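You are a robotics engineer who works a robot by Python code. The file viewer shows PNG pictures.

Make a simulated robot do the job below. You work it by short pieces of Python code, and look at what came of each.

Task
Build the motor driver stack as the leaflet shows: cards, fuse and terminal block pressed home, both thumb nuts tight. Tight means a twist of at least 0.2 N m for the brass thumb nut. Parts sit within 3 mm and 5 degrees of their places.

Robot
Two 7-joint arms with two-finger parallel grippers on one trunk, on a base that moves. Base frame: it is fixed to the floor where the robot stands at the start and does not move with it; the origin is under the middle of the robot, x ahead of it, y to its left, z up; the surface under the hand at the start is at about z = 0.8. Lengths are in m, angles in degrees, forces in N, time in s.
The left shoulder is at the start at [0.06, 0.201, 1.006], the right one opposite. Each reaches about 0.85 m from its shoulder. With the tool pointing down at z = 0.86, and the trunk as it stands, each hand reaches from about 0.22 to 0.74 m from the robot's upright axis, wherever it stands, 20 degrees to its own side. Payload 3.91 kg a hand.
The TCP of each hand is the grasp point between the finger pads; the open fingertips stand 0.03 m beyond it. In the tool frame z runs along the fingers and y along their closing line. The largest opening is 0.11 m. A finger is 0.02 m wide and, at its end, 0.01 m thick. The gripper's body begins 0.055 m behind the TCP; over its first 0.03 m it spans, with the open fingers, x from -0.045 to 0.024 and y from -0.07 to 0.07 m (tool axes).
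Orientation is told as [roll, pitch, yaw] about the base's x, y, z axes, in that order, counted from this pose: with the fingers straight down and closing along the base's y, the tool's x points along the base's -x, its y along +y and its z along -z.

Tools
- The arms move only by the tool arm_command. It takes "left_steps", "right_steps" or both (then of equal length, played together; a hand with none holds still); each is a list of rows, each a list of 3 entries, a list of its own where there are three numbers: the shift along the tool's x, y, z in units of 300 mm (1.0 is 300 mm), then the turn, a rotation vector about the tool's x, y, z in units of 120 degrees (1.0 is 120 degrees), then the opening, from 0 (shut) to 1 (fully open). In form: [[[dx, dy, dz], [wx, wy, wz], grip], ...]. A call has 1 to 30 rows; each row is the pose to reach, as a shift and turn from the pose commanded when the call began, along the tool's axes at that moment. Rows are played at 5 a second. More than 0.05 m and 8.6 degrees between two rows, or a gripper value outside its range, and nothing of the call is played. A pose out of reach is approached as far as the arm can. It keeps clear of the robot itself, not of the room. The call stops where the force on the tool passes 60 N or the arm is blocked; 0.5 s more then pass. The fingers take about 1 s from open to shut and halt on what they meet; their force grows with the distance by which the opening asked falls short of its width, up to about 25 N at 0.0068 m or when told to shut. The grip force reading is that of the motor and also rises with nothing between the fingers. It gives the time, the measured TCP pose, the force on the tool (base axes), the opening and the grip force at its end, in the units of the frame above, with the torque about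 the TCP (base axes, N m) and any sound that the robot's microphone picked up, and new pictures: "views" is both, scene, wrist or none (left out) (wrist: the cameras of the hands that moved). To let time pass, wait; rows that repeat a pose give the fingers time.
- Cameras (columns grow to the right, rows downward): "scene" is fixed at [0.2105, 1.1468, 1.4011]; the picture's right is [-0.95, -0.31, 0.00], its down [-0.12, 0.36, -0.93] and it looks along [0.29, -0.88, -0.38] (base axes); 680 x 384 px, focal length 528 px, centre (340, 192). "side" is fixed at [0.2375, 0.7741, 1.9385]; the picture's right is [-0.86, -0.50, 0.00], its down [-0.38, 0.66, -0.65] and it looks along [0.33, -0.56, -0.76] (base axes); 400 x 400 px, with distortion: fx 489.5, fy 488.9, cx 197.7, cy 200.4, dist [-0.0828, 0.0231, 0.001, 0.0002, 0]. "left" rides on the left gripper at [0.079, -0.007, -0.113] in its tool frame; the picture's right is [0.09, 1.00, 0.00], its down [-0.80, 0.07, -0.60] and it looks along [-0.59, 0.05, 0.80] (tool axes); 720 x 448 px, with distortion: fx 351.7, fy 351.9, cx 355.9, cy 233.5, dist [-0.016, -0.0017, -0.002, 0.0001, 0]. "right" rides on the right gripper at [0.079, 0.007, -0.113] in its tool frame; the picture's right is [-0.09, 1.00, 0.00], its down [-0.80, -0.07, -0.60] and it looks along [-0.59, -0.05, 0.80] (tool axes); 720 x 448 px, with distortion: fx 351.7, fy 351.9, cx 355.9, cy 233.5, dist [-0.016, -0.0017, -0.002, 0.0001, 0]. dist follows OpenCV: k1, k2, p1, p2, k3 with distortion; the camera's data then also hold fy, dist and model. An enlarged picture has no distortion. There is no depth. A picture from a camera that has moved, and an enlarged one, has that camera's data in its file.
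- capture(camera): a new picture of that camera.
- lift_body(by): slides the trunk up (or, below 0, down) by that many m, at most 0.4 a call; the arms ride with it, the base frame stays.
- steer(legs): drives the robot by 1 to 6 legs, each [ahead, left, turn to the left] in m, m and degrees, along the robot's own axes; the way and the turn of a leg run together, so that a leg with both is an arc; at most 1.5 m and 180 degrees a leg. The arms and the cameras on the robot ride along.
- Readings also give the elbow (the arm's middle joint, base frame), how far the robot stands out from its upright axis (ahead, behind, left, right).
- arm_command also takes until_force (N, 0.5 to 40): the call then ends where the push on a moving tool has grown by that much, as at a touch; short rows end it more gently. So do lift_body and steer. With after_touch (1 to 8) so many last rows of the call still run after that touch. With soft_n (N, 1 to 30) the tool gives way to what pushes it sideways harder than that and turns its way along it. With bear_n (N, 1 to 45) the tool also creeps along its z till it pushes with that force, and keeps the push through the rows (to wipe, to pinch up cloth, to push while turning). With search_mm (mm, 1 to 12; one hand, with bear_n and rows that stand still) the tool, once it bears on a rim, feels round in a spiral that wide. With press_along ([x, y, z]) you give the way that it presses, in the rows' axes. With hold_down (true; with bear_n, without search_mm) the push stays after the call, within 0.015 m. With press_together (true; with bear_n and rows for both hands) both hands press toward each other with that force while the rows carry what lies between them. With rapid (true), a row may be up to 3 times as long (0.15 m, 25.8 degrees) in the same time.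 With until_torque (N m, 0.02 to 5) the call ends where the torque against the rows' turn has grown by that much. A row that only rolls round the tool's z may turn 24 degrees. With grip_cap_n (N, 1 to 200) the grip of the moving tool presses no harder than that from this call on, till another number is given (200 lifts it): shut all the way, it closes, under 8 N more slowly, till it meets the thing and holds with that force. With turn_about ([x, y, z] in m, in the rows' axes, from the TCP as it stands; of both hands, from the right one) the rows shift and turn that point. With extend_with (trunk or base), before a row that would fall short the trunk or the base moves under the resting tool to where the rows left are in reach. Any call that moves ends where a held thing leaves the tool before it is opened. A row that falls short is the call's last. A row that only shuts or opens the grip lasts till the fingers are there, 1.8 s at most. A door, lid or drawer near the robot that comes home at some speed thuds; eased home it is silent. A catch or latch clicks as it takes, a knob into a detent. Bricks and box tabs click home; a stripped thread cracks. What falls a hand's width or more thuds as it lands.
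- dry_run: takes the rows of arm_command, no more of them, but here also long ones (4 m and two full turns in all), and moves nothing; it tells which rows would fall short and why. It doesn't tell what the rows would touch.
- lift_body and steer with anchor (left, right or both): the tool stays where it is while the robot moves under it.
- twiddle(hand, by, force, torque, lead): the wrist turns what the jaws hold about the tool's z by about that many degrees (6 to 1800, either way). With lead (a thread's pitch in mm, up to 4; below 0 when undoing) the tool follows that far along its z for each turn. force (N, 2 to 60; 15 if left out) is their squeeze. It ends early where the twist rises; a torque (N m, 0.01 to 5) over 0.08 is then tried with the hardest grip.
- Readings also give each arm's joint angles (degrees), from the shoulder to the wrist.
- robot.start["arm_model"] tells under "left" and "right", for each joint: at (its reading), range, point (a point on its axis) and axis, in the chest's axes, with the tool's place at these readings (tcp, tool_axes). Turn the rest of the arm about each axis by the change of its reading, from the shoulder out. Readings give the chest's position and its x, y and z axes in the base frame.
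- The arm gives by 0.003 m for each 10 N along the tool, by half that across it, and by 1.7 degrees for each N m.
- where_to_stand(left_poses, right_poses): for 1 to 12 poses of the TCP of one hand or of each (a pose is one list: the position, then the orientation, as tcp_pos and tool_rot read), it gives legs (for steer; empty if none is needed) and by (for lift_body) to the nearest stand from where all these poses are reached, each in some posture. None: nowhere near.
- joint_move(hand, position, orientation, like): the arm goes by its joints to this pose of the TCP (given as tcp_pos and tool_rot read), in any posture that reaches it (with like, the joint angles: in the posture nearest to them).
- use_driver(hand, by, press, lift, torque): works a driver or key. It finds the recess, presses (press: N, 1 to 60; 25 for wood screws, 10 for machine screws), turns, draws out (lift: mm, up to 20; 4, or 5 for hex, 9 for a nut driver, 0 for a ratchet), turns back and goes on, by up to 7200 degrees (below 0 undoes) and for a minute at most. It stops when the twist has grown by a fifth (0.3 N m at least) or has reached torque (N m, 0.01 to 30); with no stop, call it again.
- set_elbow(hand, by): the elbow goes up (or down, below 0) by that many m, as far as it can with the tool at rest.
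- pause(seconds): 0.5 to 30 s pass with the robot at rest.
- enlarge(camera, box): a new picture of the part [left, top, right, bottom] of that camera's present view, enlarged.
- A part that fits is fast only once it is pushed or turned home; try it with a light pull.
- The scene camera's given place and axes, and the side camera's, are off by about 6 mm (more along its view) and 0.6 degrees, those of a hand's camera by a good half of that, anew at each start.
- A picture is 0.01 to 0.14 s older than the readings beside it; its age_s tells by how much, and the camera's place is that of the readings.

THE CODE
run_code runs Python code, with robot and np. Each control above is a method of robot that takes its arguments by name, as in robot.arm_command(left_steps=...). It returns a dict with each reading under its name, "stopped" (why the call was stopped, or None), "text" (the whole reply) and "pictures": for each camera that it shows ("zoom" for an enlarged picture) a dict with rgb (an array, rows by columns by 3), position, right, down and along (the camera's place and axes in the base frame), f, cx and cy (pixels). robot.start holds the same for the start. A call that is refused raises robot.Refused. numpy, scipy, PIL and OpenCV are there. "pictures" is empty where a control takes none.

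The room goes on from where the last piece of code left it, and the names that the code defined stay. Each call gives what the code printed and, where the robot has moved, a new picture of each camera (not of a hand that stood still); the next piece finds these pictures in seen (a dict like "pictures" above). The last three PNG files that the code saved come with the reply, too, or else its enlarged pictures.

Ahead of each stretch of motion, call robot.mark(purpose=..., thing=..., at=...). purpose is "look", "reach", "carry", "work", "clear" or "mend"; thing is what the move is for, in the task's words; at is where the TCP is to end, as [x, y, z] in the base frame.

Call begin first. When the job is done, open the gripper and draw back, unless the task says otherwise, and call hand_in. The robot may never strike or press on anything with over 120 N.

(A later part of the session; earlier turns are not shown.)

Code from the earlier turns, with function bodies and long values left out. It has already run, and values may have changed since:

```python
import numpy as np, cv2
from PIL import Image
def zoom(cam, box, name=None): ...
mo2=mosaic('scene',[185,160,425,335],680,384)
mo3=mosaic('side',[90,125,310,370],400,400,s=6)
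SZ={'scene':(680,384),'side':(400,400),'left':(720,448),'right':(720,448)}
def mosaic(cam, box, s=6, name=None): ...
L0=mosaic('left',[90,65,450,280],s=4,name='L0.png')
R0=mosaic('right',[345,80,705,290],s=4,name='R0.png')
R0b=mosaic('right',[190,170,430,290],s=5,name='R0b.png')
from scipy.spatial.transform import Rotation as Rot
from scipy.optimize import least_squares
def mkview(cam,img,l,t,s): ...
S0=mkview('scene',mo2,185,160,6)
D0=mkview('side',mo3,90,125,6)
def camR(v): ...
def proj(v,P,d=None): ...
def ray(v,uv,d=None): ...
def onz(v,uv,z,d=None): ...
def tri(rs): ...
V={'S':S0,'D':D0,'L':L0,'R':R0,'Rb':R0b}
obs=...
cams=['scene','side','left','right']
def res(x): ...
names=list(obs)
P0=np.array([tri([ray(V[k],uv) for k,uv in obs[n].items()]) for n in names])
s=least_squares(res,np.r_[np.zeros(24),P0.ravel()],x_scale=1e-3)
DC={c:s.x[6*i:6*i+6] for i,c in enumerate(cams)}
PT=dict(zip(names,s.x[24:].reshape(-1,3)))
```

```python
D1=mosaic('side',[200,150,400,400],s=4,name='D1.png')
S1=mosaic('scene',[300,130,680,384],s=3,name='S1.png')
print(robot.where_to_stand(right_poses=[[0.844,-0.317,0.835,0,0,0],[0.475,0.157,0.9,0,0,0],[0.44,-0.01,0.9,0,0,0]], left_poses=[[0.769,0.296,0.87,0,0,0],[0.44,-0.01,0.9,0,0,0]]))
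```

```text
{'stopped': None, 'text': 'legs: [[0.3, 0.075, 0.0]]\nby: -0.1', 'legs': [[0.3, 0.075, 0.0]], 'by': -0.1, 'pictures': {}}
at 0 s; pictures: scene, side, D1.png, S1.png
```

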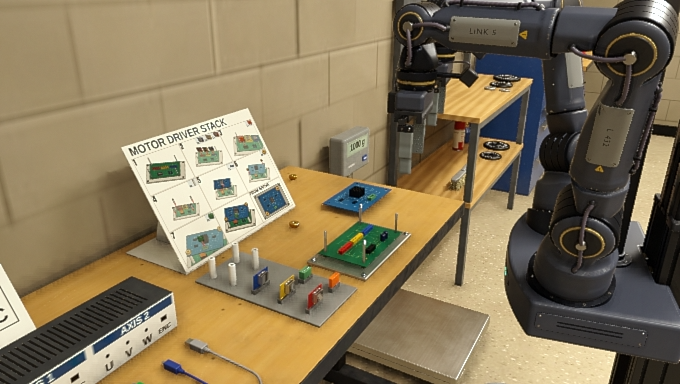

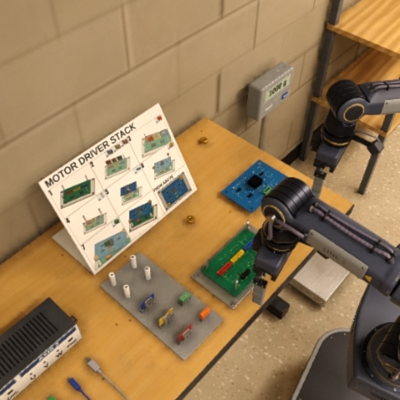

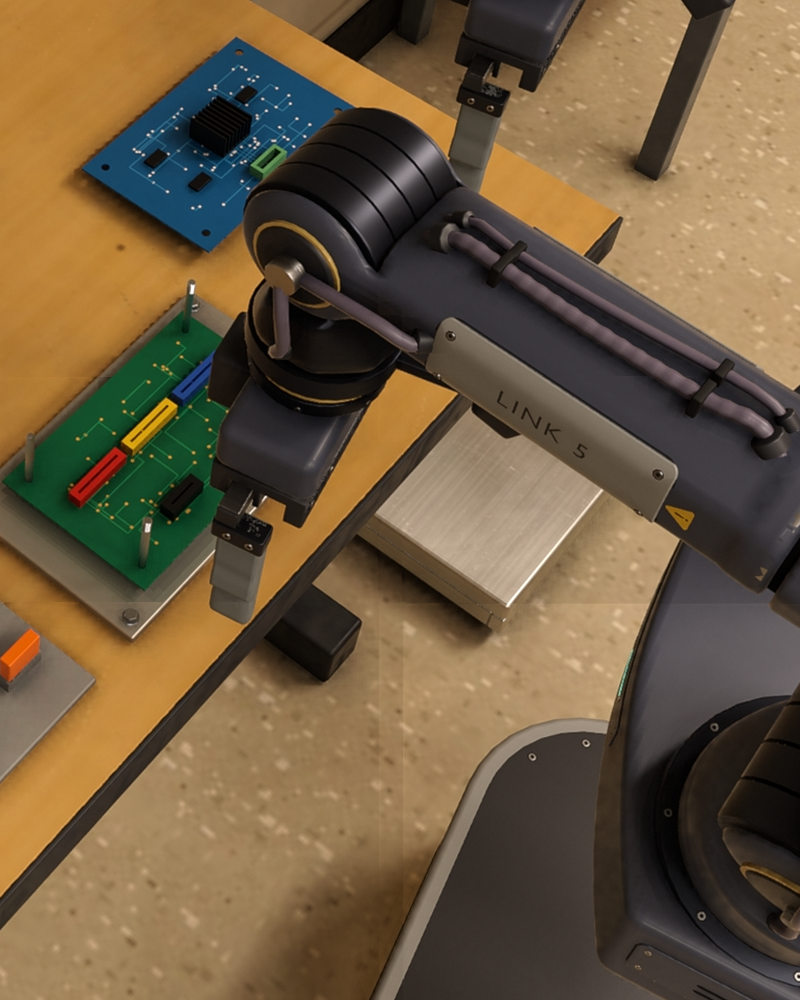

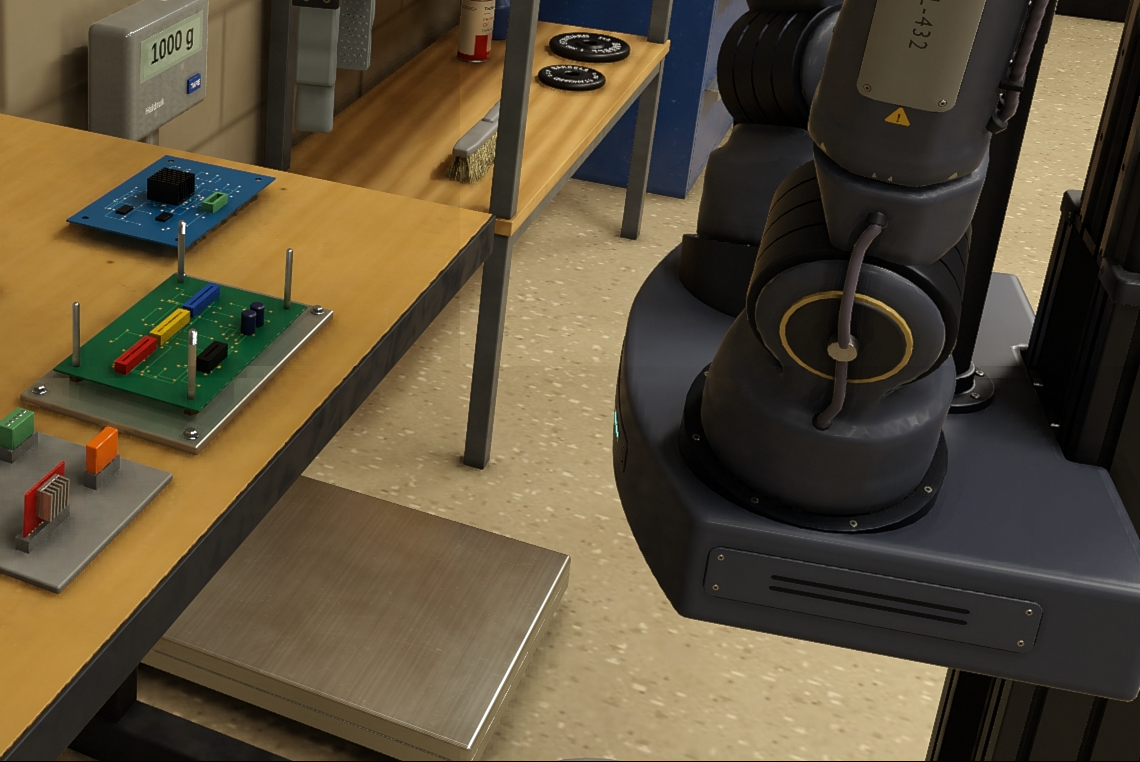

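```python
dS,dD=DC['scene'],DC['side']
print('table corner',onz(S1,(493,215),0.799,dS),onz(D1,(620,215),0.799,dD))
print('table edge',onz(D1,(0,895),0.799,dD),onz(S1,(0,725),0.799,dS))
print('foot end',onz(D1,(325,682),0.0,dD),onz(D1,(358,645),0.0,dD))
print('scale corner',tri([ray(D1,(507,607),dD),ray(S1,(469,750),dS)]),onz(S1,(570,556),0.1,dS))
for z in (0.15,0.2,0.25,0.3): print('base',z,onz(D1,(372,998),z,dD),onz(D1,(465,790),z,dD),onz(D1,(500,742),z,dD),onz(D1,(590,718),z,dD))
print('chest led',tri([ray(D1,(626,672),dD),ray(S1,(616,424),dS)]))
print('chest screw',tri([ray(D1,(649,951),dD),ray(S1,(721,557),dS)]))
print('chest bottom',[ (lambda c,w:c+w*(0.27-c[1])/w[1])(*ray(S1,uv,dS)) for uv in [(683,617),(695,525)]])
print('leaflet corners',tri([ray(S0,(662,276),dS),ray(D0,(641,388),dD)]),tri([ray(S0,(5,685),dS),ray(D0,(22,900),dD)]))
Dl=mosaic('side',[30,95,210,285],s=4,name='Dl.png')
```

```text
table corner [ 0.3032 -0.312   0.799 ] [ 0.3042 -0.3139  0.799 ]
table edge [0.4489 0.3861 0.799 ] [0.4856 0.5032 0.799 ]
foot end [ 0.4139 -0.2678  0.    ] [ 0.4008 -0.327   0.    ]
scale corner [ 0.2749 -0.4094  0.0716] [ 0.1852 -0.8086  0.1   ]
base 0.15 [0.237  0.0755 0.15  ] [ 0.2373 -0.1514  0.15  ] [ 0.226  -0.2154  0.15  ] [ 0.1584 -0.2846  0.15  ]
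base 0.2 [0.2369 0.0951 0.2   ] [ 0.2372 -0.1255  0.2   ] [ 0.2262 -0.1877  0.2   ] [ 0.1605 -0.255   0.2   ]
base 0.25 [0.2368 0.1147 0.25  ] [ 0.2371 -0.0996  0.25  ] [ 0.2264 -0.16    0.25  ] [ 0.1625 -0.2254  0.25  ]
base 0.3 [0.2366 0.1343 0.3   ] [ 0.2369 -0.0737  0.3   ] [ 0.2265 -0.1323  0.3   ] [ 0.1646 -0.1958  0.3   ]
chest led [0.1759 0.0557 0.7961]
chest screw [0.1081 0.2278 0.809 ]
chest bottom [array([0.1281, 0.27  , 0.7887]), array([0.13  , 0.27  , 0.8551])]
leaflet corners [ 0.7495 -0.1103  0.8061] [0.8353 0.299  0.8012]
at 0 s; pictures: Dl.png
```

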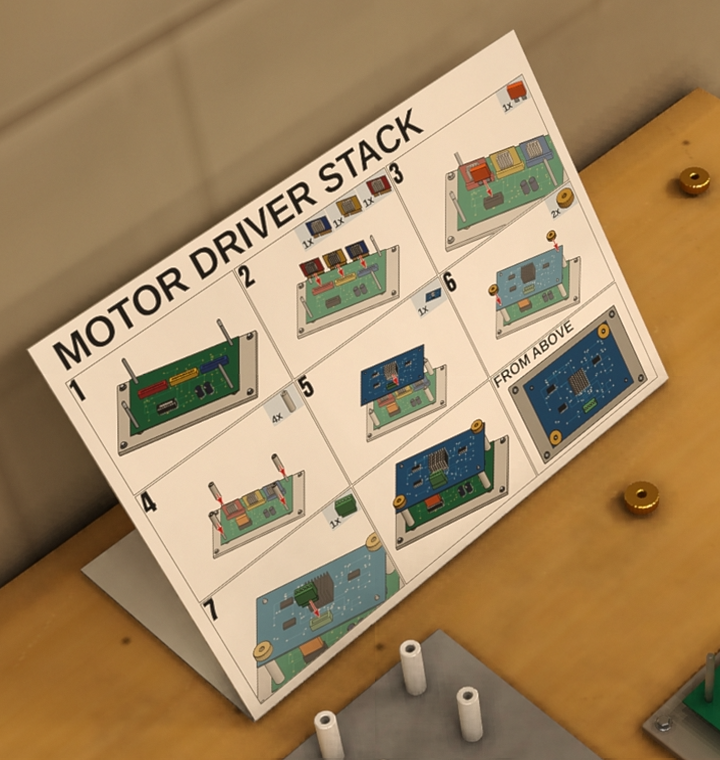

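```python
AM=robot.start['arm_model']
print({k:robot.start[k] for k in ['left_tcp_pos','left_joint angles','left_tool_rot']})
TH=np.radians(-11.5)
RW=Rot.from_euler('z',TH).as_matrix()
def W(u,v,z): return RW@np.array([u,v,z])
def toW(p): return np.asarray(p)@RW
for n in names: print(n,toW(PT[n]))
def fk(h,q):
    m=AM[h]; R=np.eye(3); t=np.zeros(3); pts=[]
    for i in range(7):
        a=np.array(m['axis'][i]); a/=np.linalg.norm(a); p=np.array(m['point'][i])
        pts.append(R@p+t)
        Ri=Rot.from_rotvec(a*np.radians(q[i]-m['at'][i])).as_matrix()
        t=R@(p-Ri@p)+t; R=R@Ri
    return R@np.array(m['tcp'])+t, R@np.array(m['tool_axes']).T, pts
R0T=np.diag([-1.,1,-1])
def rpy(r): return Rot.from_euler('xyz',r,degrees=True).as_matrix()@R0T
def ik(h,p,R,q0=None):
    m=AM[h]; rg=np.array(m['range']); q0=np.array(m['at'] if q0 is None else q0,float)
    def f(q):
        pp,RR,_=fk(h,q)
        return np.r_[(pp-p)*1000,Rot.from_matrix(RR@R.T).as_rotvec()*300,(q-q0)*0.003]
    s=least_squares(f,np.clip(q0,rg[:,0]+3,rg[:,1]-3),bounds=(rg[:,0]+2,rg[:,1]-2))
    return s.x,np.linalg.norm(s.fun[:6])
def test(bu,bv,hd,dz,targets):
    b=W(bu,bv,0); Rb=Rot.from_euler('z',hd-11.5,degrees=True).as_matrix(); c=b+Rb@np.array([0.006,0,1.0057+dz])
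    for n,h,p,yaw in targets:
        q,e=ik(h,Rb.T@(W(*p)-c),Rb.T@rpy([0,0,yaw-11.5]))
        print('  ',n,h,np.round(q),round(e,1))
T=[('nut2','right',(0.890,-0.143,0.832),0),('nut1','right',(0.69,0.143,0.832),0),('top','right',(0.628,-0.092,0.85),0),('pB','right',(0.532,0.078,0.9),0),('pC','right',(0.434,0.249,0.9),0),('pC','left',(0.434,0.249,0.9),0),('pD','left',(0.434,0.078,0.88),0),('sp1','left',(0.695,0.443,0.86),0),('red','left',(0.447,0.43,0.86),-90),('blue slot','left',(0.51,0.11,0.88),-90)]
for st in [(0.17,0.03,15,0.08),(0.13,0.05,0,0.0),(0.19,0.05,10,0.08)]:
    print(st); test(*st,T)
```

```text
{'left_tcp_pos': [0.3696, 0.2509, 1.1245], 'left_joint angles': [-8.8, 0.5, 3.3, 92.7, -19.6, 91.1, 12.4], 'left_tool_rot': [0.0, 0.1, 0.1]}
gA [0.5451 0.2614 0.8189]
gC [0.4212 0.2616 0.8192]
gD [0.4212 0.0649 0.8184]
tA [0.5323 0.2487 0.8719]
tB [0.5322 0.0777 0.8747]
tC [0.4339 0.2489 0.8748]
tD [0.4339 0.0779 0.8719]
redTL [0.4467 0.4515 0.8487]
redTR [0.4465 0.4067 0.8467]
yelTL [0.5119 0.4523 0.8467]
yelTR [0.5117 0.4065 0.847 ]
bluTL [0.577  0.4521 0.8471]
bluTR [0.5769 0.4064 0.8468]
term3 [0.5186 0.354  0.8312]
fuseT [0.4485 0.354  0.8359]
nut1 [0.6904 0.1432 0.812 ]
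nut2 [ 0.8904 -0.1425  0.8134]
sp1 [0.6945 0.4435 0.8515]
sp2 [0.6943 0.3686 0.852 ]
sp3 [0.6398 0.4434 0.8512]
sp4 [0.6396 0.3681 0.8511]
hA [ 0.6777 -0.0079  0.8151]
hB [ 0.6759 -0.1755  0.8167]
hC [ 0.5795 -0.0076  0.8148]
hD [ 0.5777 -0.176   0.8165]
bA [0.6903 0.005  0.8143]
bC [0.5658 0.0051 0.8146]
k1 [0.6256 0.0358 0.7989]
k2 [0.5865 0.4875 0.7989]
k3 [0.6033 0.5182 0.7988]
boltC [0.4191 0.2778 0.8099]
boltD [0.419  0.0487 0.8102]
boltA [0.5478 0.2779 0.8099]
(0.17, 0.03, 15, 0.08)
   nut2 right [ 15.  69.  -1.  42. -21.  65.   8.] 0.0
   nut1 right [-20.  65.  -4.  79. -22.  45.  50.] 0.0
   top right [ -2.  39. -11. 115. -30.  27.  35.] 0.0
   pB right [-34.  41.  -9. 118. -23.  33.  63.] 0.0
   pC right [-56.  57.  -4.  98. -13.  41.  80.] 0.0
   pC left [-17.  29.  -4. 134. -40.  28.  36.] 0.0
   pD left [-51.  47.  -6. 125. -22.  25.  53.] 0.0
   sp1 left [  8.  60.   3.  63. -27.  58.  -7.] 0.0
   red left [ 32.  32.  14. 120. -53.  34. -80.] 0.0
   blue slot left [-18.  51.  21. 114. -53.  43. -24.] 0.0
(0.13, 0.05, 0, 0.0)
   nut2 right [ -3.  87. -56.   4.  36.  87.  -1.] 38.2
   nut1 right [-29.  71.   2.  55. -21.  66.  41.] 0.0
   top right [-10.  42.  -1.  95. -25.  50.  27.] 0.0
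   pB right [-35.  41.   2. 100. -22.  54.  52.] 0.0
   pC right [-57.  55.   5.  86. -16.  58.  71.] 0.0
   pC left [ -8.   8.   1. 133. -28.  46.  30.] 0.0
   pD left [-36.  30.   3. 124. -25.  42.  60.] 0.0
   sp1 left [ 18.  45.   0.  68. -22.  63.  -8.] 0.0
   red left [  31.   11.    0.  122.  -28.   39. -100.] 0.0
   blue slot left [-10.  34.  22. 114. -39.  51. -32.] 0.0
(0.19, 0.05, 10, 0.08)
   nut2 right [ 11.  70.  -0.  44. -22.  64.   8.] 0.0
   nut1 right [-24.  65.  -3.  82. -23.  44.  50.] 0.0
   top right [ -4.  40. -10. 116. -32.  26.  35.] 0.0
   pB right [-37.  41.  -7. 120. -24.  32.  63.] 0.0
   pC right [-60.  57.  -2. 101. -13.  40.  80.] 0.0
   pC left [-21.  26.  -8. 141. -43.  24.  44.] 0.0
   pD left [-57.  46. -10. 129. -17.  21.  56.] 0.0
   sp1 left [ 12.  52.   2.  76. -27.  51.  -4.] 0.0
   red left [ 35.  26.  10. 128. -55.  28. -77.] 0.0
   blue slot left [-19.  48.  20. 120. -54.  40. -16.] 0.0
at 0 s; pictures: none, as the robot has not moved
```

```python
pts=[(683,543),(668,572),(650,610),(622,690),(603,770),(595,860),(598,950),(612,992)]
for z in (0.76,0.80,0.85):
    print(z,[np.round(onz(D1,uv,z,dD)[:2],3).tolist() for uv in pts])
for uv in [(683,617),(650,560),(625,510),(613,460),(620,370),(640,290),(680,248)]:
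    c,w=ray(S1,uv,dS); print(uv,[np.round(c+w*(y-c[1])/w[1],3).tolist() for y in (0.22,0.1,0.0,-0.1)])
out=np.array([onz(D1,uv,0.80,dD)[:2] for uv in pts])+[0.0035,0]
out=np.r_[out,out*[1,-1]]
for bx,by,hd in [(0.14,0,3.5),(0.145,0,3.5),(0.145,-0.02,3.5),(0.14,0,8),(0.15,0.05,8)]:
    Rb=Rot.from_euler('z',hd,degrees=True).as_matrix()
    o=np.array([toW(np.array([bx,by,0])+Rb@np.r_[p,0]) for p in out])
    b=toW([bx,by,0]); print(bx,by,hd,'gap',0.359-o[:,0].max()); test(b[0],b[1],hd+11.5,0,T[:1])
```

```text
0.76 [[0.172, -0.083], [0.173, -0.055], [0.175, -0.02], [0.172, 0.047], [0.165, 0.107], [0.149, 0.167], [0.13, 0.219], [0.114, 0.239]]
0.8 [[0.174, -0.054], [0.175, -0.027], [0.177, 0.007], [0.174, 0.072], [0.167, 0.13], [0.152, 0.187], [0.133, 0.238], [0.118, 0.257]]
0.85 [[0.176, -0.017], [0.178, 0.008], [0.179, 0.041], [0.177, 0.102], [0.17, 0.158], [0.156, 0.213], [0.137, 0.262], [0.123, 0.28]]
(683, 617) [[0.123, 0.22, 0.754], [0.112, 0.1, 0.67], [0.103, 0.0, 0.6], [0.094, -0.1, 0.53]]
(650, 560) [[0.149, 0.22, 0.792], [0.141, 0.1, 0.713], [0.134, 0.0, 0.648], [0.128, -0.1, 0.582]]
(625, 510) [[0.168, 0.22, 0.826], [0.163, 0.1, 0.752], [0.158, 0.0, 0.69], [0.154, -0.1, 0.628]]
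(613, 460) [[0.18, 0.22, 0.861], [0.176, 0.1, 0.791], [0.173, 0.0, 0.733], [0.169, -0.1, 0.675]]
(620, 370) [[0.183, 0.22, 0.925], [0.18, 0.1, 0.864], [0.177, -0.0, 0.813], [0.174, -0.1, 0.761]]
(640, 290) [[0.178, 0.22, 0.981], [0.174, 0.1, 0.927], [0.17, 0.0, 0.882], [0.167, -0.1, 0.836]]
(680, 248) [[0.159, 0.22, 1.012], [0.152, 0.1, 0.962], [0.147, 0.0, 0.92], [0.141, -0.1, 0.878]]
0.14 0 3.5 gap 0.02290502946337425
   nut2 right [ 13.  72.   0.  21. -20.  82.   4.] 0.0
0.145 0 3.5 gap 0.018005405940270114
   nut2 right [ 13.  70.   0.  26. -20.  80.   5.] 0.0
0.145 -0.02 3.5 gap 0.01401804725192618
   nut2 right [ 11.  70.   0.  28. -20.  79.   7.] 0.0
0.14 0 8 gap 0.012495714676369285
   nut2 right [ 18.  65.  -0.  32. -19.  77.   5.] 0.0
0.15 0.05 8 gap 0.012664864351020877
   nut2 right [ 22.  65.  -0.  30. -19.  78.   0.] 0.0
at 0 s; pictures: none, as the robot has not moved
```

```python
ST=dict(robot.start)
def pose(h,st=None):
    st=st or ST
    return np.array(st[h+'_tcp_pos']), rpy(st[h+'_tool_rot'])
def row(p0,R0,p,R,g):
    return [list(map(float,R0.T@(p-p0)/0.3)), list(map(float,np.degrees(Rot.from_matrix(R0.T@R).as_rotvec())/120)), float(g)]
p0,R0_=pose('right')
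for bx,hd,tilt in [(0.14,3.5,0),(0.13,3.5,0),(0.12,3.5,0),(0.12,3.5,5),(0.12,3.5,10),(0.135,0,0)]:
    Rb=Rot.from_euler('z',hd,degrees=True).as_matrix()
    Rt=rpy([0,-tilt,-11.5])
    tip=W(0.8904,-0.1425,0.803); p=tip-Rt[:,2]*0.03
    pp=Rb.T@(p-np.array([bx+0.0035,0,0]))
    r=robot.dry_run(right_steps=[row(p0,R0_,pp+[-0.03,0,0.06],Rb.T@Rt,0.5),row(p0,R0_,pp,Rb.T@Rt,0.5)])
    print(bx,hd,tilt,r['text'])
```

```text
0.14 3.5 0 every row is in reach
0.13 3.5 0 every row is in reach
0.12 3.5 0 right hand would fall short: row 2 (row 2: joint 4 at its end (1 is at the shoulder); short by 0.02 m and 0.0 degrees; no clear posture reaches the last pose from here; it does with the base 0.1 m ahead and 0.0 to the left; it does with the tool turned by [15.0, -26.0, 0.0] degrees about the base axes; with extend_with the robot looks for a place from which the rows are in reach)
0.12 3.5 5 every row is in reach
0.12 3.5 10 every row is in reach
0.135 0 0 right hand would fall short: row 2 (row 2: joint 4 at its end (1 is at the shoulder); short by 0.01 m and 0.0 degrees; no clear posture reaches the last pose from here; it does with the base 0.1 m ahead and 0.0 to the left; it does with the tool turned by [-3.0, -15.0, 0.0] degrees about the base axes; with extend_with the robot looks for a place from which the rows are in reach)
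at 0 s; pictures: scene, side
```

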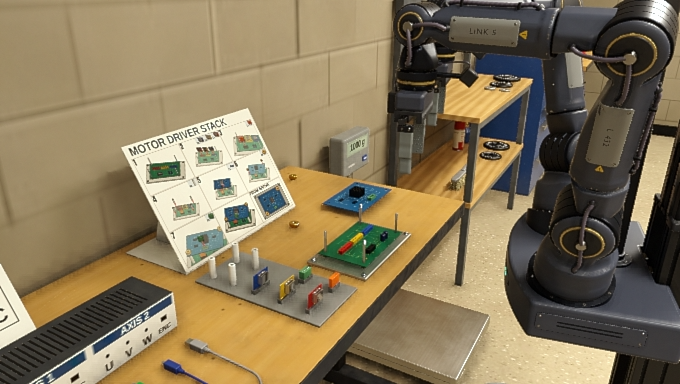

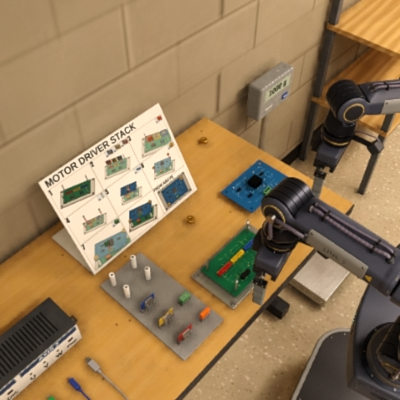

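```python
LOG=[]
def upd(r,show=True):
    global ST
    ST={**ST,**{k:v for k,v in r.items() if k!='pictures'}}
    LOG.append({k:v for k,v in r.items() if k!='pictures'})
    if show: print(r['text'])
    return r
robot.mark(purpose="reach",thing="blue card",at=[0.495,0.276,1.125])
r=upd(robot.steer(legs=[[0.141,-0.004,3.6]]))
```

```text
t: 5.8
left_tcp_pos: [0.4775, 0.2675, 1.1237]
left_tool_rot: [0.0, 0.2, 3.0]
left_contact_force: [0.6, -0.1, -0.4]
left_wrist_torque: [0.0, 0.0, -0.01]
left_opening: 0.11
left_finger_force: 0.0
left_joint angles: [-8.7, 0.5, 3.3, 92.6, -19.6, 91.2, 12.4]
left_elbow: [0.1671, 0.32, 1.3246]
right_tcp_pos: [0.4958, -0.0394, 1.1288]
right_tool_rot: [0.0, 0.1, 2.9]
right_contact_force: [-0.7, 0.2, -0.2]
right_wrist_torque: [0.02, 0.01, -0.04]
right_opening: 0.1101
right_finger_force: 0.1
right_joint angles: [-34.3, 15.9, 5.2, 86.3, -16.8, 91.0, 41.1]
right_elbow: [0.2674, -0.2567, 1.3292]
trunk travel left (down, up): [-0.45, 0.14]
robot x, y, heading: [0.1235, -0.0025, 2.8]
stands out: [0.426, 0.287, 0.385, 0.339]
chest position: [0.1217, 0.0005, 1.005]
chest axes: [[0.9987, 0.05, -0.0012], [-0.05, 0.9988, -0.0004], [0.0012, 0.0005, 1.0]]
stops so far: 1
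stopped in leg 1: the robot was blocked (the scanner: something stands in the base's way); the commanded pose is now the measured one
at 6 s; pictures: scene, right, left, side
```

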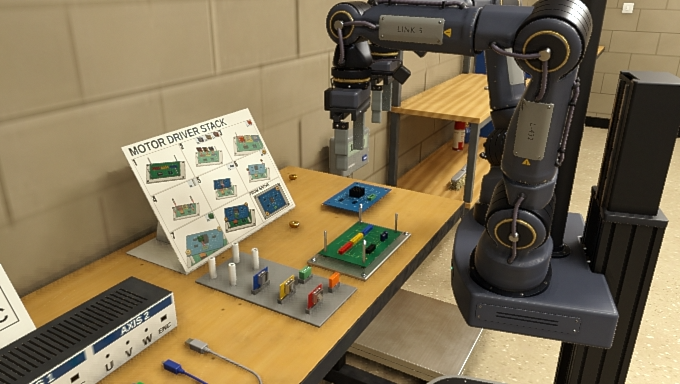

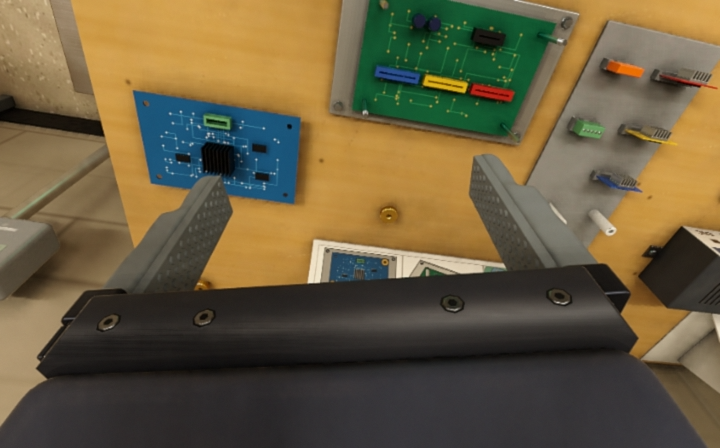

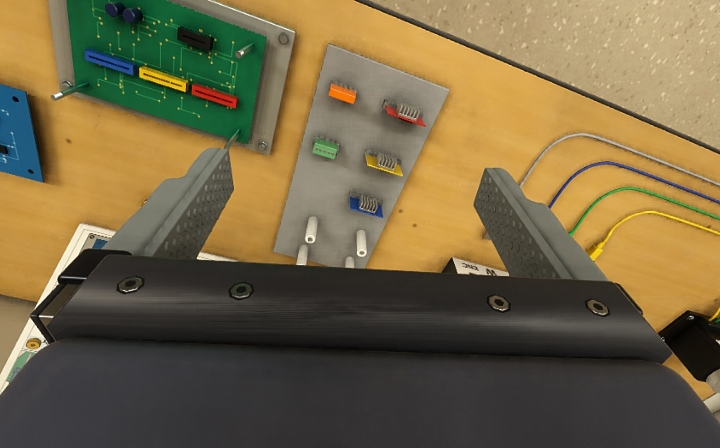

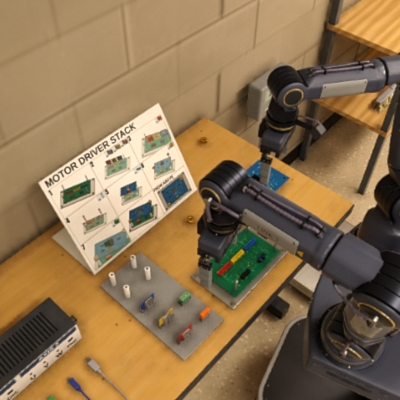

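```python
import time
t0=time.time()
R1=mosaic('right',[325,0,720,240],s=4,name='R1.png')
R1b=mosaic('right',[120,75,420,300],s=5,name='R1b.png')
L1=mosaic('left',[40,0,440,275],s=4,name='L1.png')
print(time.time()-t0)
for v,h in ((R1,'right'),(L1,'left')):
    p,R=pose(h); print(h,R.T@(v['position']-p), R.T@v['along'])
```

```text
29.877719163894653
right [ 0.0774  0.0056 -0.1126] [-0.5924 -0.0528  0.8039]
left [ 0.0793 -0.0061 -0.1139] [-0.592   0.0509  0.8042]
at 6 s; pictures: R1.png, R1b.png, L1.png
```

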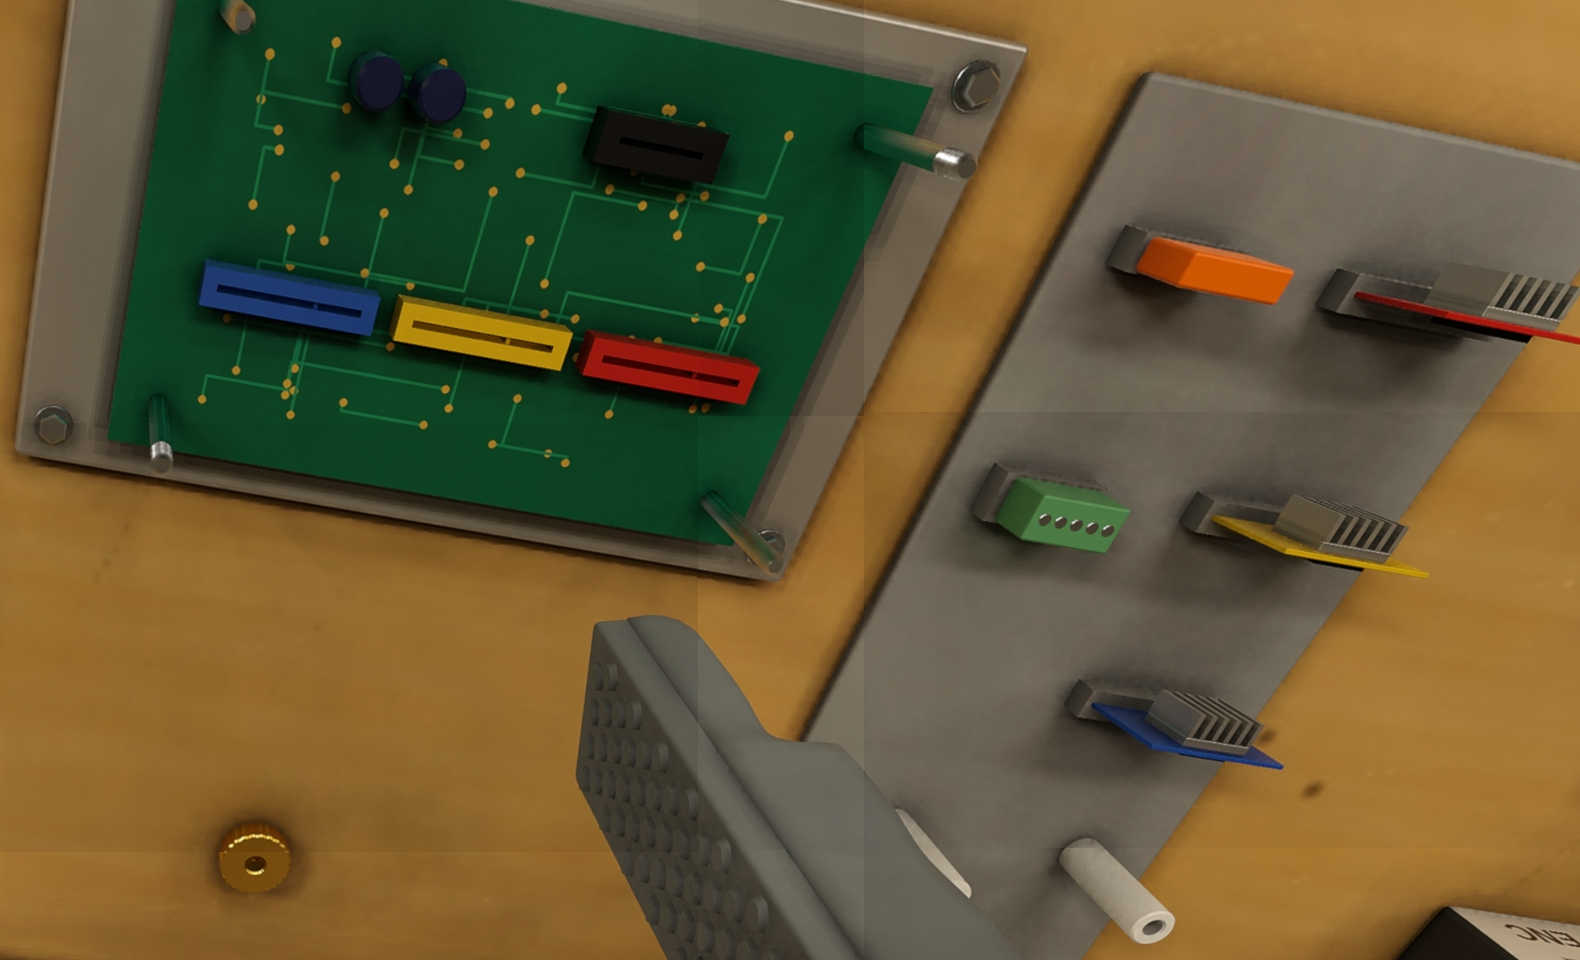

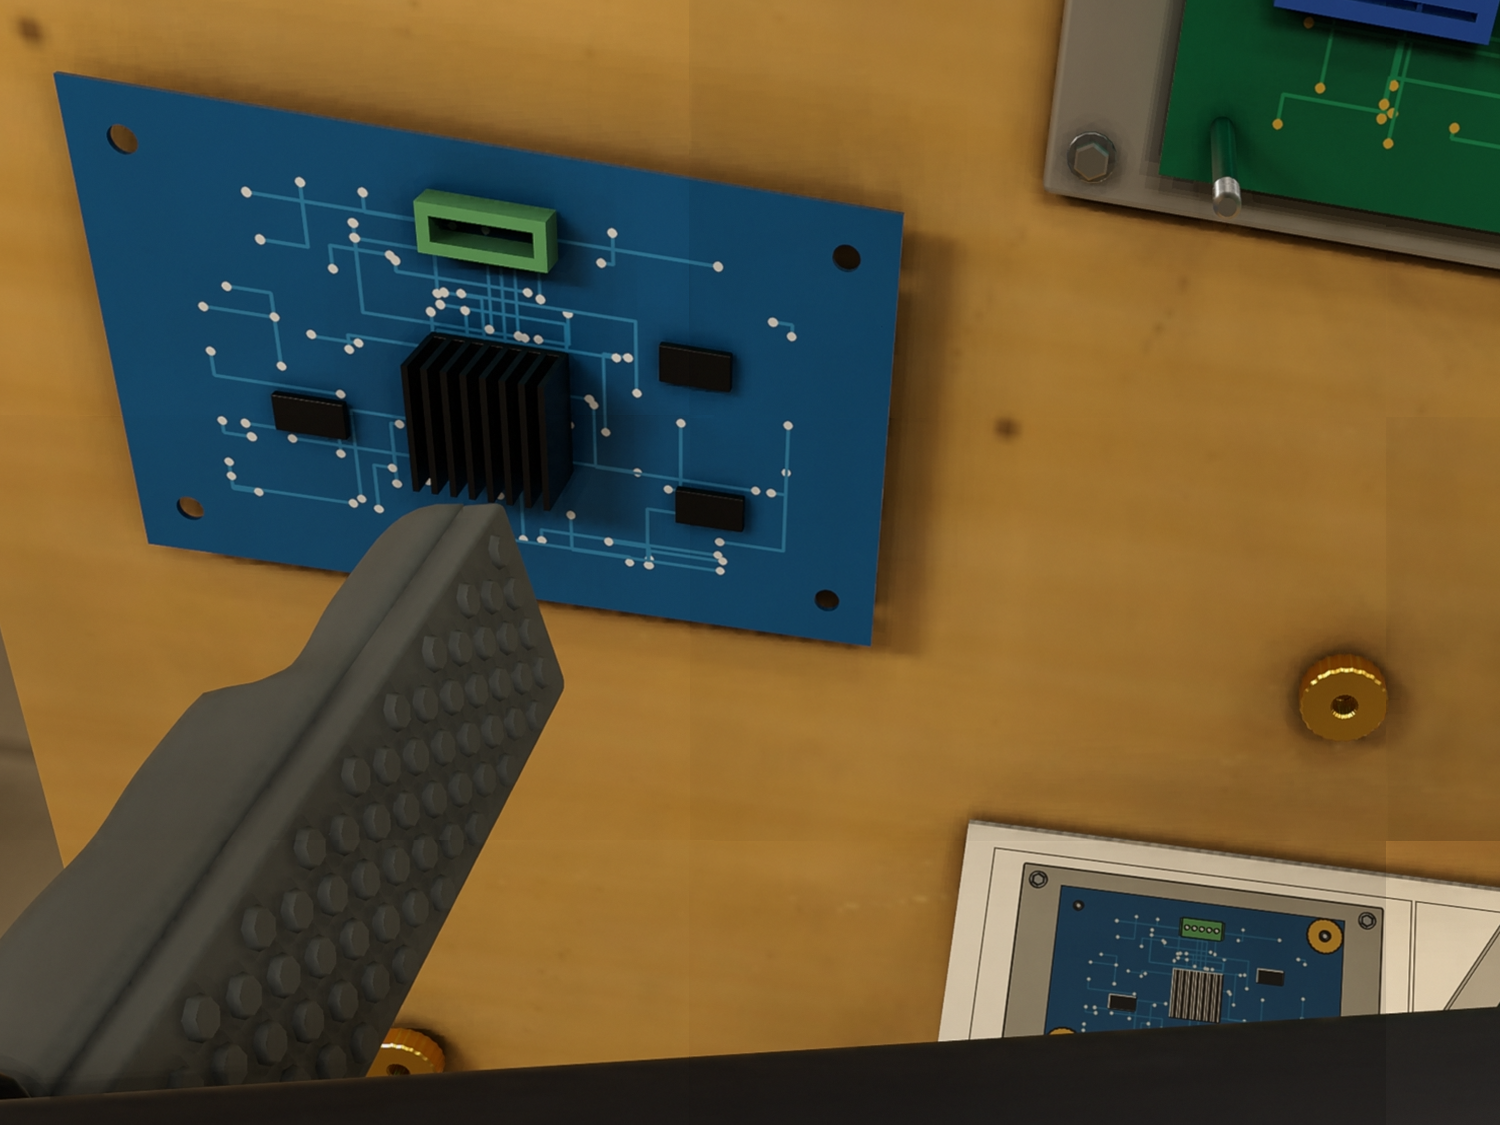

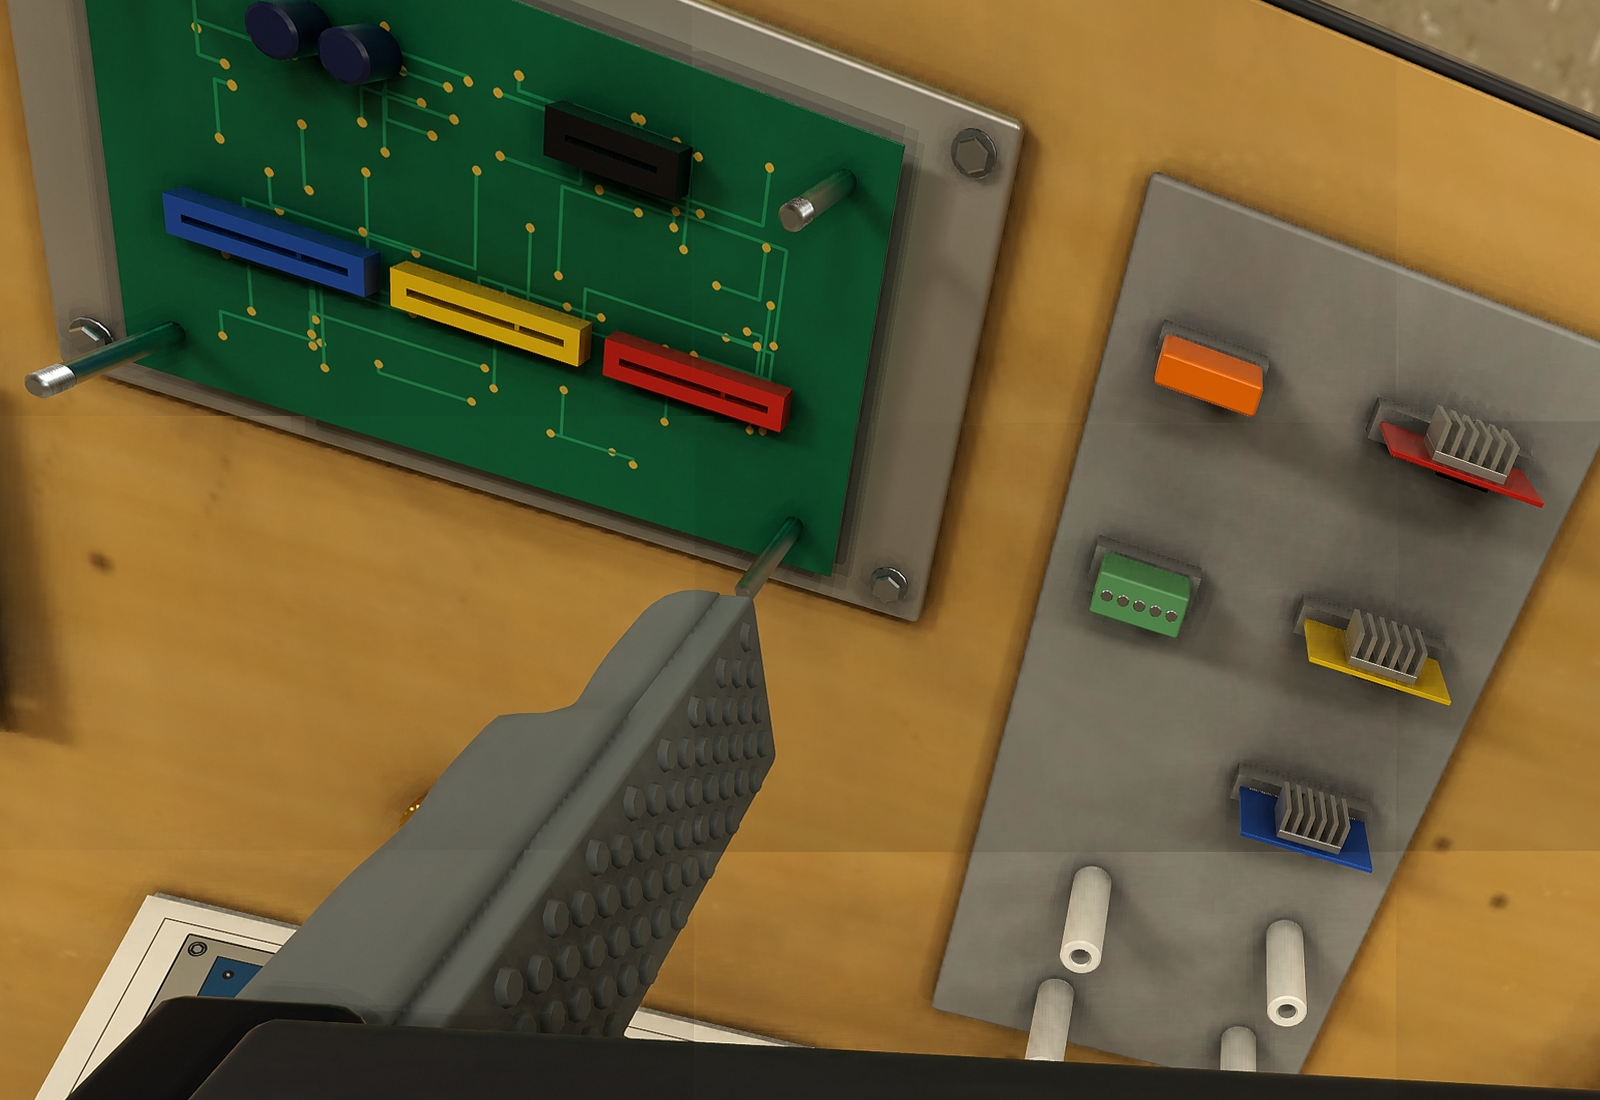

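```python
V.update({'R1':R1,'R1b':R1b,'L1':L1})
for k,pid in {'S':'S','D':'D','L':'L0','R':'R0','Rb':'R0','R1':'R1','R1b':'R1','L1':'L1'}.items(): V[k]['pid']=pid
def add(vn,**kw):
    for n,uv in kw.items(): obs.setdefault(n,{})[vn]=uv
obs['redTL']={'D':(528,1276),'L':(1343,563),'R':(1411,371),'L1':(1543,504)}
add('R1',gC=(933,88),gB=(108,440),tB=(162,461),tC=(964,165),tD=(245,20),redTR=(1419,313),yelTL=(1427,574),yelTR=(1286,551),bluTL=(1282,768),bluTR=(1152,749),term3=(1076,524),nut1=(255,865),sp3=(1153,926),k3=(1313,790),boltC=(981,88))
obs['redTR'].pop('R1')
add('R',gB=(122,472))
add('R1b',gB=(1160,175),tB=(1227,203),hA=(826,600),hB=(190,507),hC=(846,257),hD=(122,138),bA=(870,645),bC=(903,213),nut1=(1344,705),k1=(1007,428),nut2=(398,1074))
add('L1',gA=(832,576),gC=(904,147),tB=(39,385),tC=(792,218),redTR=(1392,456),yelTL=(1450,703),yelTR=(1309,660),bluTL=(1371,870),bluTR=(1241,834),term3=(1139,606),sp4=(1081,957),sp3=(1287,1011),k1=(100,562),k2=(1442,845),k3=(1499,901),boltC=(973,156),boltA=(888,587))
DP={}
def dview(vn):
    v=V[vn]; return DC[v['cam']]+DP.get(v['pid'],np.zeros(6))
def dots(v,kind='gold'):
    im=cv2.GaussianBlur(v['rgb'],(0,0),0.8).astype(float)
    if kind=='gold':
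        sc=im[...,0]; m=(im[...,0]>0.85*im[...,1])&(im[...,0]>95)&(im[...,2]<0.7*im[...,0])
    else:
        m=(im[...,0]>120)&(im[...,0]>0.8*im[...,2])&(im[...,2]>0.7*im[...,0])
    n,lab,st,ce=cv2.connectedComponentsWithStats(m.astype(np.uint8))
    out=[]
    for i in range(1,n):
        a=st[i,4]
        if a<12 or a>6000: continue
        ys,xs=np.nonzero(lab[st[i,1]:st[i,1]+st[i,3],st[i,0]:st[i,0]+st[i,2]]==i)
        C=np.cov(np.stack([xs,ys]))+np.eye(2)/12
        fill=a/(4*np.pi*np.sqrt(np.linalg.det(C)))
        if fill<0.93: continue
        out.append((ce[i,0],ce[i,1],a,C))
    return out
def dots3(vn,z,kind='gold',d=None,rr=(0.9,1.7)):
    v=V[vn]; d=dview(vn) if d is None else d; out=[]
    for x,y,a,C in dots(v,kind):
        P=onz(v,(x,y),z,d)
        J=np.stack([onz(v,(x+1,y),z,d)-P,onz(v,(x,y+1),z,d)-P],1)[:2]
        e=2*np.sqrt(np.linalg.eigvalsh(J@C@J.T))*1000
        if rr[0]<e[0] and e[1]<rr[1] and e[1]/e[0]<1.28: out.append((np.array([x,y]),P,e))
    return out
def ingreen(P):
    q=toW(P); return abs(q[0]-0.483)<0.056 and abs(q[1]-0.1633)<0.085
DOT={}
for vn in ['L1','R1','L','R','R1b','D','S']:
    ds=[t for t in dots3(vn,0.8188) if ingreen(t[1])]
    print(vn,len(ds),np.median([t[2] for t in ds],0))
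    if DOT:
        off=[]
        for uv,P,e in ds:
            k=min(DOT,key=lambda k:np.linalg.norm(DOT[k]-P))
            if np.linalg.norm(DOT[k]-P)<0.004: off.append(DOT[k]-P)
        off=np.median(off,0); print('  off',off*1000)
    else: off=0
    for uv,P,e in ds:
        P=P+off
        k=min(DOT,key=lambda k:np.linalg.norm(DOT[k]-P)) if DOT else None
        if k is None or np.linalg.norm(DOT[k]-P)>0.0012:
            if vn in('D','S'): continue
            k='g%d'%len(DOT); DOT[k]=P
        obs.setdefault(k,{})[vn]=tuple(uv)
def BA(show=True):
    global DC,DP,PT
    nm=[n for n in obs if len({V[k]['pid'] for k in obs[n]})>=2]
    pids=sorted({V[k]['pid'] for n in nm for k in obs[n] if V[k]['cam'] in('left','right')})
    P0=np.array([PT[n] if n in PT else tri([ray(V[k],uv,dview(k)) for k,uv in obs[n].items()]) for n in nm])
    byv={}
    for j,n in enumerate(nm):
        for k,uv in obs[n].items(): byv.setdefault(k,[]).append((j,uv,0.5 if n[0]=='g' and n[1:].isdigit() else 1.3))
    byv={k:(np.array([a[0] for a in l]),np.array([a[1] for a in l],float),np.array([a[2] for a in l])[:,None]) for k,l in byv.items()}
    o=24+6*len(pids); isd=np.array([n[0]=='g' and n[1:].isdigit() for n in nm])
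    def un(x): return {c:x[6*i:6*i+6] for i,c in enumerate(cams)},{p:x[24+6*i:30+6*i] for i,p in enumerate(pids)},x[o:].reshape(-1,3)
    def f(x):
        dc,dp,P=un(x); r=[]
        for k,(j,uv,sg) in byv.items():
            r.append(((proj(V[k],P[j],dc[V[k]['cam']]+dp.get(V[k]['pid'],0))-uv)/sg).ravel())
        for c in cams:
            k=1 if c in('scene','side') else 0.55
            r.append(dc[c][:3]/(0.004*k)); r.append(dc[c][3:]/(np.radians(0.4)*k))
        for p in pids: r.append(dp[p][:3]/0.0006); r.append(dp[p][3:]/np.radians(0.07))
        r.append((P[isd,2]-P[isd,2].mean())/0.00005)
        return np.concatenate(r)
    x0=np.r_[np.concatenate([DC[c] for c in cams]),np.concatenate([DP.get(p,np.zeros(6)) for p in pids]),P0.ravel()]
    s=least_squares(f,x0,x_scale=1e-3,loss='soft_l1',f_scale=2,max_nfev=40)
    dc,dp,P=un(s.x); DC=dc; DP.update(dp); PT.update(dict(zip(nm,P)))
    if show:
        for c in cams: print(c,DC[c][:3]*1000,np.degrees(DC[c][3:]))
        for p in pids: print(p,dp[p][:3]*1000,np.degrees(dp[p][3:]))
        for k,(j,uv,sg) in byv.items():
            e=proj(V[k],P[j],dview(k))-uv; print(k,len(j),'rms',np.sqrt((e**2).mean()).round(2),[(nm[a],np.round(b,1).tolist()) for a,b in zip(j,e) if np.abs(b).max()>2.5])
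        print('dots z',P[isd,2].mean())
BA()
for n in PT:
    if not n[1:].isdigit() or n[0]!='g': print(n,toW(PT[n]))
```

```text
L1 48 [1.1057 1.1691]
R1 48 [1.1235 1.1884]
  off [-1.1412  0.7633  0.    ]
L 37 [1.1182 1.2306]
  off [-1.826  -0.0518  0.    ]
R 38 [1.1189 1.2147]
  off [-1.6954 -0.7046  0.    ]
R1b 6 [1.1175 1.1801]
  off [-1.1835  0.545   0.    ]
D 5 [1.2136 1.4394]
  off [-1.7642 -0.1547  0.    ]
numpy/_core/fromnumeric.py:3860: RuntimeWarning: Mean of empty slice.
  return _methods._mean(a, axis=axis, dtype=dtype,
numpy/_core/_methods.py:144: RuntimeWarning: invalid value encountered in scalar divide
  ret = ret.dtype.type(ret / rcount)
S 0 nan
  off nan
scene [1.3311 0.9975 7.9193] [ 0.0385  0.0938 -0.1575]
side [ 1.4563  2.923  -6.6705] [ 0.4045  0.2387 -0.2441]
left [-2.0497  1.9235  1.7181] [0.0647 0.0024 0.6366]
right [ 1.6039 -0.6577 -1.1881] [-0.0309  0.0823 -0.1014]
L0 [-0.1919 -0.183  -0.1243] [0.0622 0.0293 0.0095]
L1 [0.0513 0.3231 0.2478] [-0.054  -0.029   0.0277]
R0 [-0.2803 -0.3037  0.083 ] [-0.0284  0.004  -0.08  ]
R1 [ 0.4065  0.2514 -0.1698] [0.0251 0.0042 0.0656]
S 31 rms 0.64 []
D 35 rms 0.74 []
L 53 rms 0.38 []
L1 66 rms 0.37 [('redTR', [0.1, -2.6])]
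R 58 rms 0.33 []
R1 62 rms 0.39 []
R1b 17 rms 0.32 []
Rb 6 rms 0.51 []
dots z 0.8203131445779864
gA [0.5444 0.2612 0.8201]
gC [0.421  0.2612 0.8199]
gD [0.4207 0.0649 0.819 ]
tA [0.5316 0.2482 0.8728]
tB [0.5313 0.0775 0.8751]
tC [0.4335 0.2484 0.8752]
tD [0.4333 0.078  0.8727]
redTL [0.4462 0.4516 0.8478]
redTR [0.4465 0.4062 0.8477]
yelTL [0.5113 0.4515 0.8478]
yelTR [0.5113 0.4057 0.8481]
bluTL [0.5765 0.4511 0.8481]
bluTR [0.5766 0.4056 0.848 ]
term3 [0.5181 0.3533 0.8321]
fuseT [0.4481 0.3534 0.8368]
nut1 [0.6892 0.1425 0.8132]
nut2 [ 0.8897 -0.1446  0.8141]
sp1 [0.6933 0.4427 0.8532]
sp2 [0.6932 0.3678 0.8535]
sp3 [0.6385 0.443  0.8529]
sp4 [0.6381 0.3681 0.8532]
hA [ 0.6764 -0.0082  0.8163]
hB [ 0.6755 -0.1782  0.8164]
hC [ 0.5784 -0.0079  0.8159]
hD [ 0.5775 -0.1781  0.8163]
bA [0.6893 0.0047 0.8156]
bC [0.5649 0.005  0.8159]
k1 [0.6244 0.0355 0.8003]
k2 [0.5861 0.4864 0.8002]
k3 [0.6027 0.5171 0.8001]
boltC [0.4189 0.2776 0.811 ]
boltD [0.4184 0.0487 0.8108]
boltA [0.547  0.2774 0.811 ]
gB [0.5452 0.065  0.8182]
at 6 s; pictures: none, as the robot has not moved
```

```python
def ortho(vn,u0,u1,v0,v1,z,res=0.0001,grid=0.005,d=None):
    v=V[vn] if isinstance(vn,str) else vn
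    d=dview(vn) if d is None else d
    us=np.arange(u1,u0,-res); vs=np.arange(v1,v0,-res)
    U,VV=np.meshgrid(us,vs,indexing='ij')
    P=np.stack([U,VV,np.full_like(U,z)],-1)@RW.T
    uv=proj(v,P,d).astype(np.float32)
    im=cv2.remap(v['rgb'],uv[...,0],uv[...,1],cv2.INTER_CUBIC)
    im=(255*(im/255.)**0.7).astype(np.uint8)
    if grid:
        for u in np.arange(np.ceil(u0/grid)*grid,u1,grid):
            y=int(round((u1-u)/res)); cv2.line(im,(0,y),(12,y),(255,255,255),1); cv2.putText(im,'%.0f'%(u*1000),(14,y+4),0,0.4,(255,255,255),1)
        for w in np.arange(np.ceil(v0/grid)*grid,v1,grid):
            x=int(round((v1-w)/res)); cv2.line(im,(x,0),(x,12),(255,255,255),1); cv2.putText(im,'%.0f'%(w*1000),(x-12,24),0,0.4,(255,255,255),1)
    return im
def save(im,name): Image.fromarray(im).save(name)
for a,b in [((199,306),(165,232)),((371,335),(364,296)),((391,339),(391,302)),((565,370),(581,366)),((747,404),(783,431)),((315,306),(298,257)),((507,341),(517,328)),((694,376),(723,395)),((620,141),(571,138)),((703,154),(656,169))]:
    print(toW(tri([ray(R1,a,dview('R1')),ray(L1,b,dview('L1'))])))
save(np.vstack([ortho(k,0.492,0.522,0.08,0.245,0.829) for k in ['L1','R1','L','R']]),'o1.png')
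```

```text
[0.5016 0.0834 0.8295]
[0.5013 0.132  0.8294]
[0.5015 0.1381 0.8277]
[0.5012 0.1882 0.8298]
[0.5017 0.2431 0.8287]
[0.497  0.1151 0.8281]
[0.4971 0.1704 0.8276]
[0.4973 0.2256 0.8277]
[0.4449 0.1827 0.8292]
[0.4443 0.2043 0.8314]
at 6 s; pictures: o1.png
```

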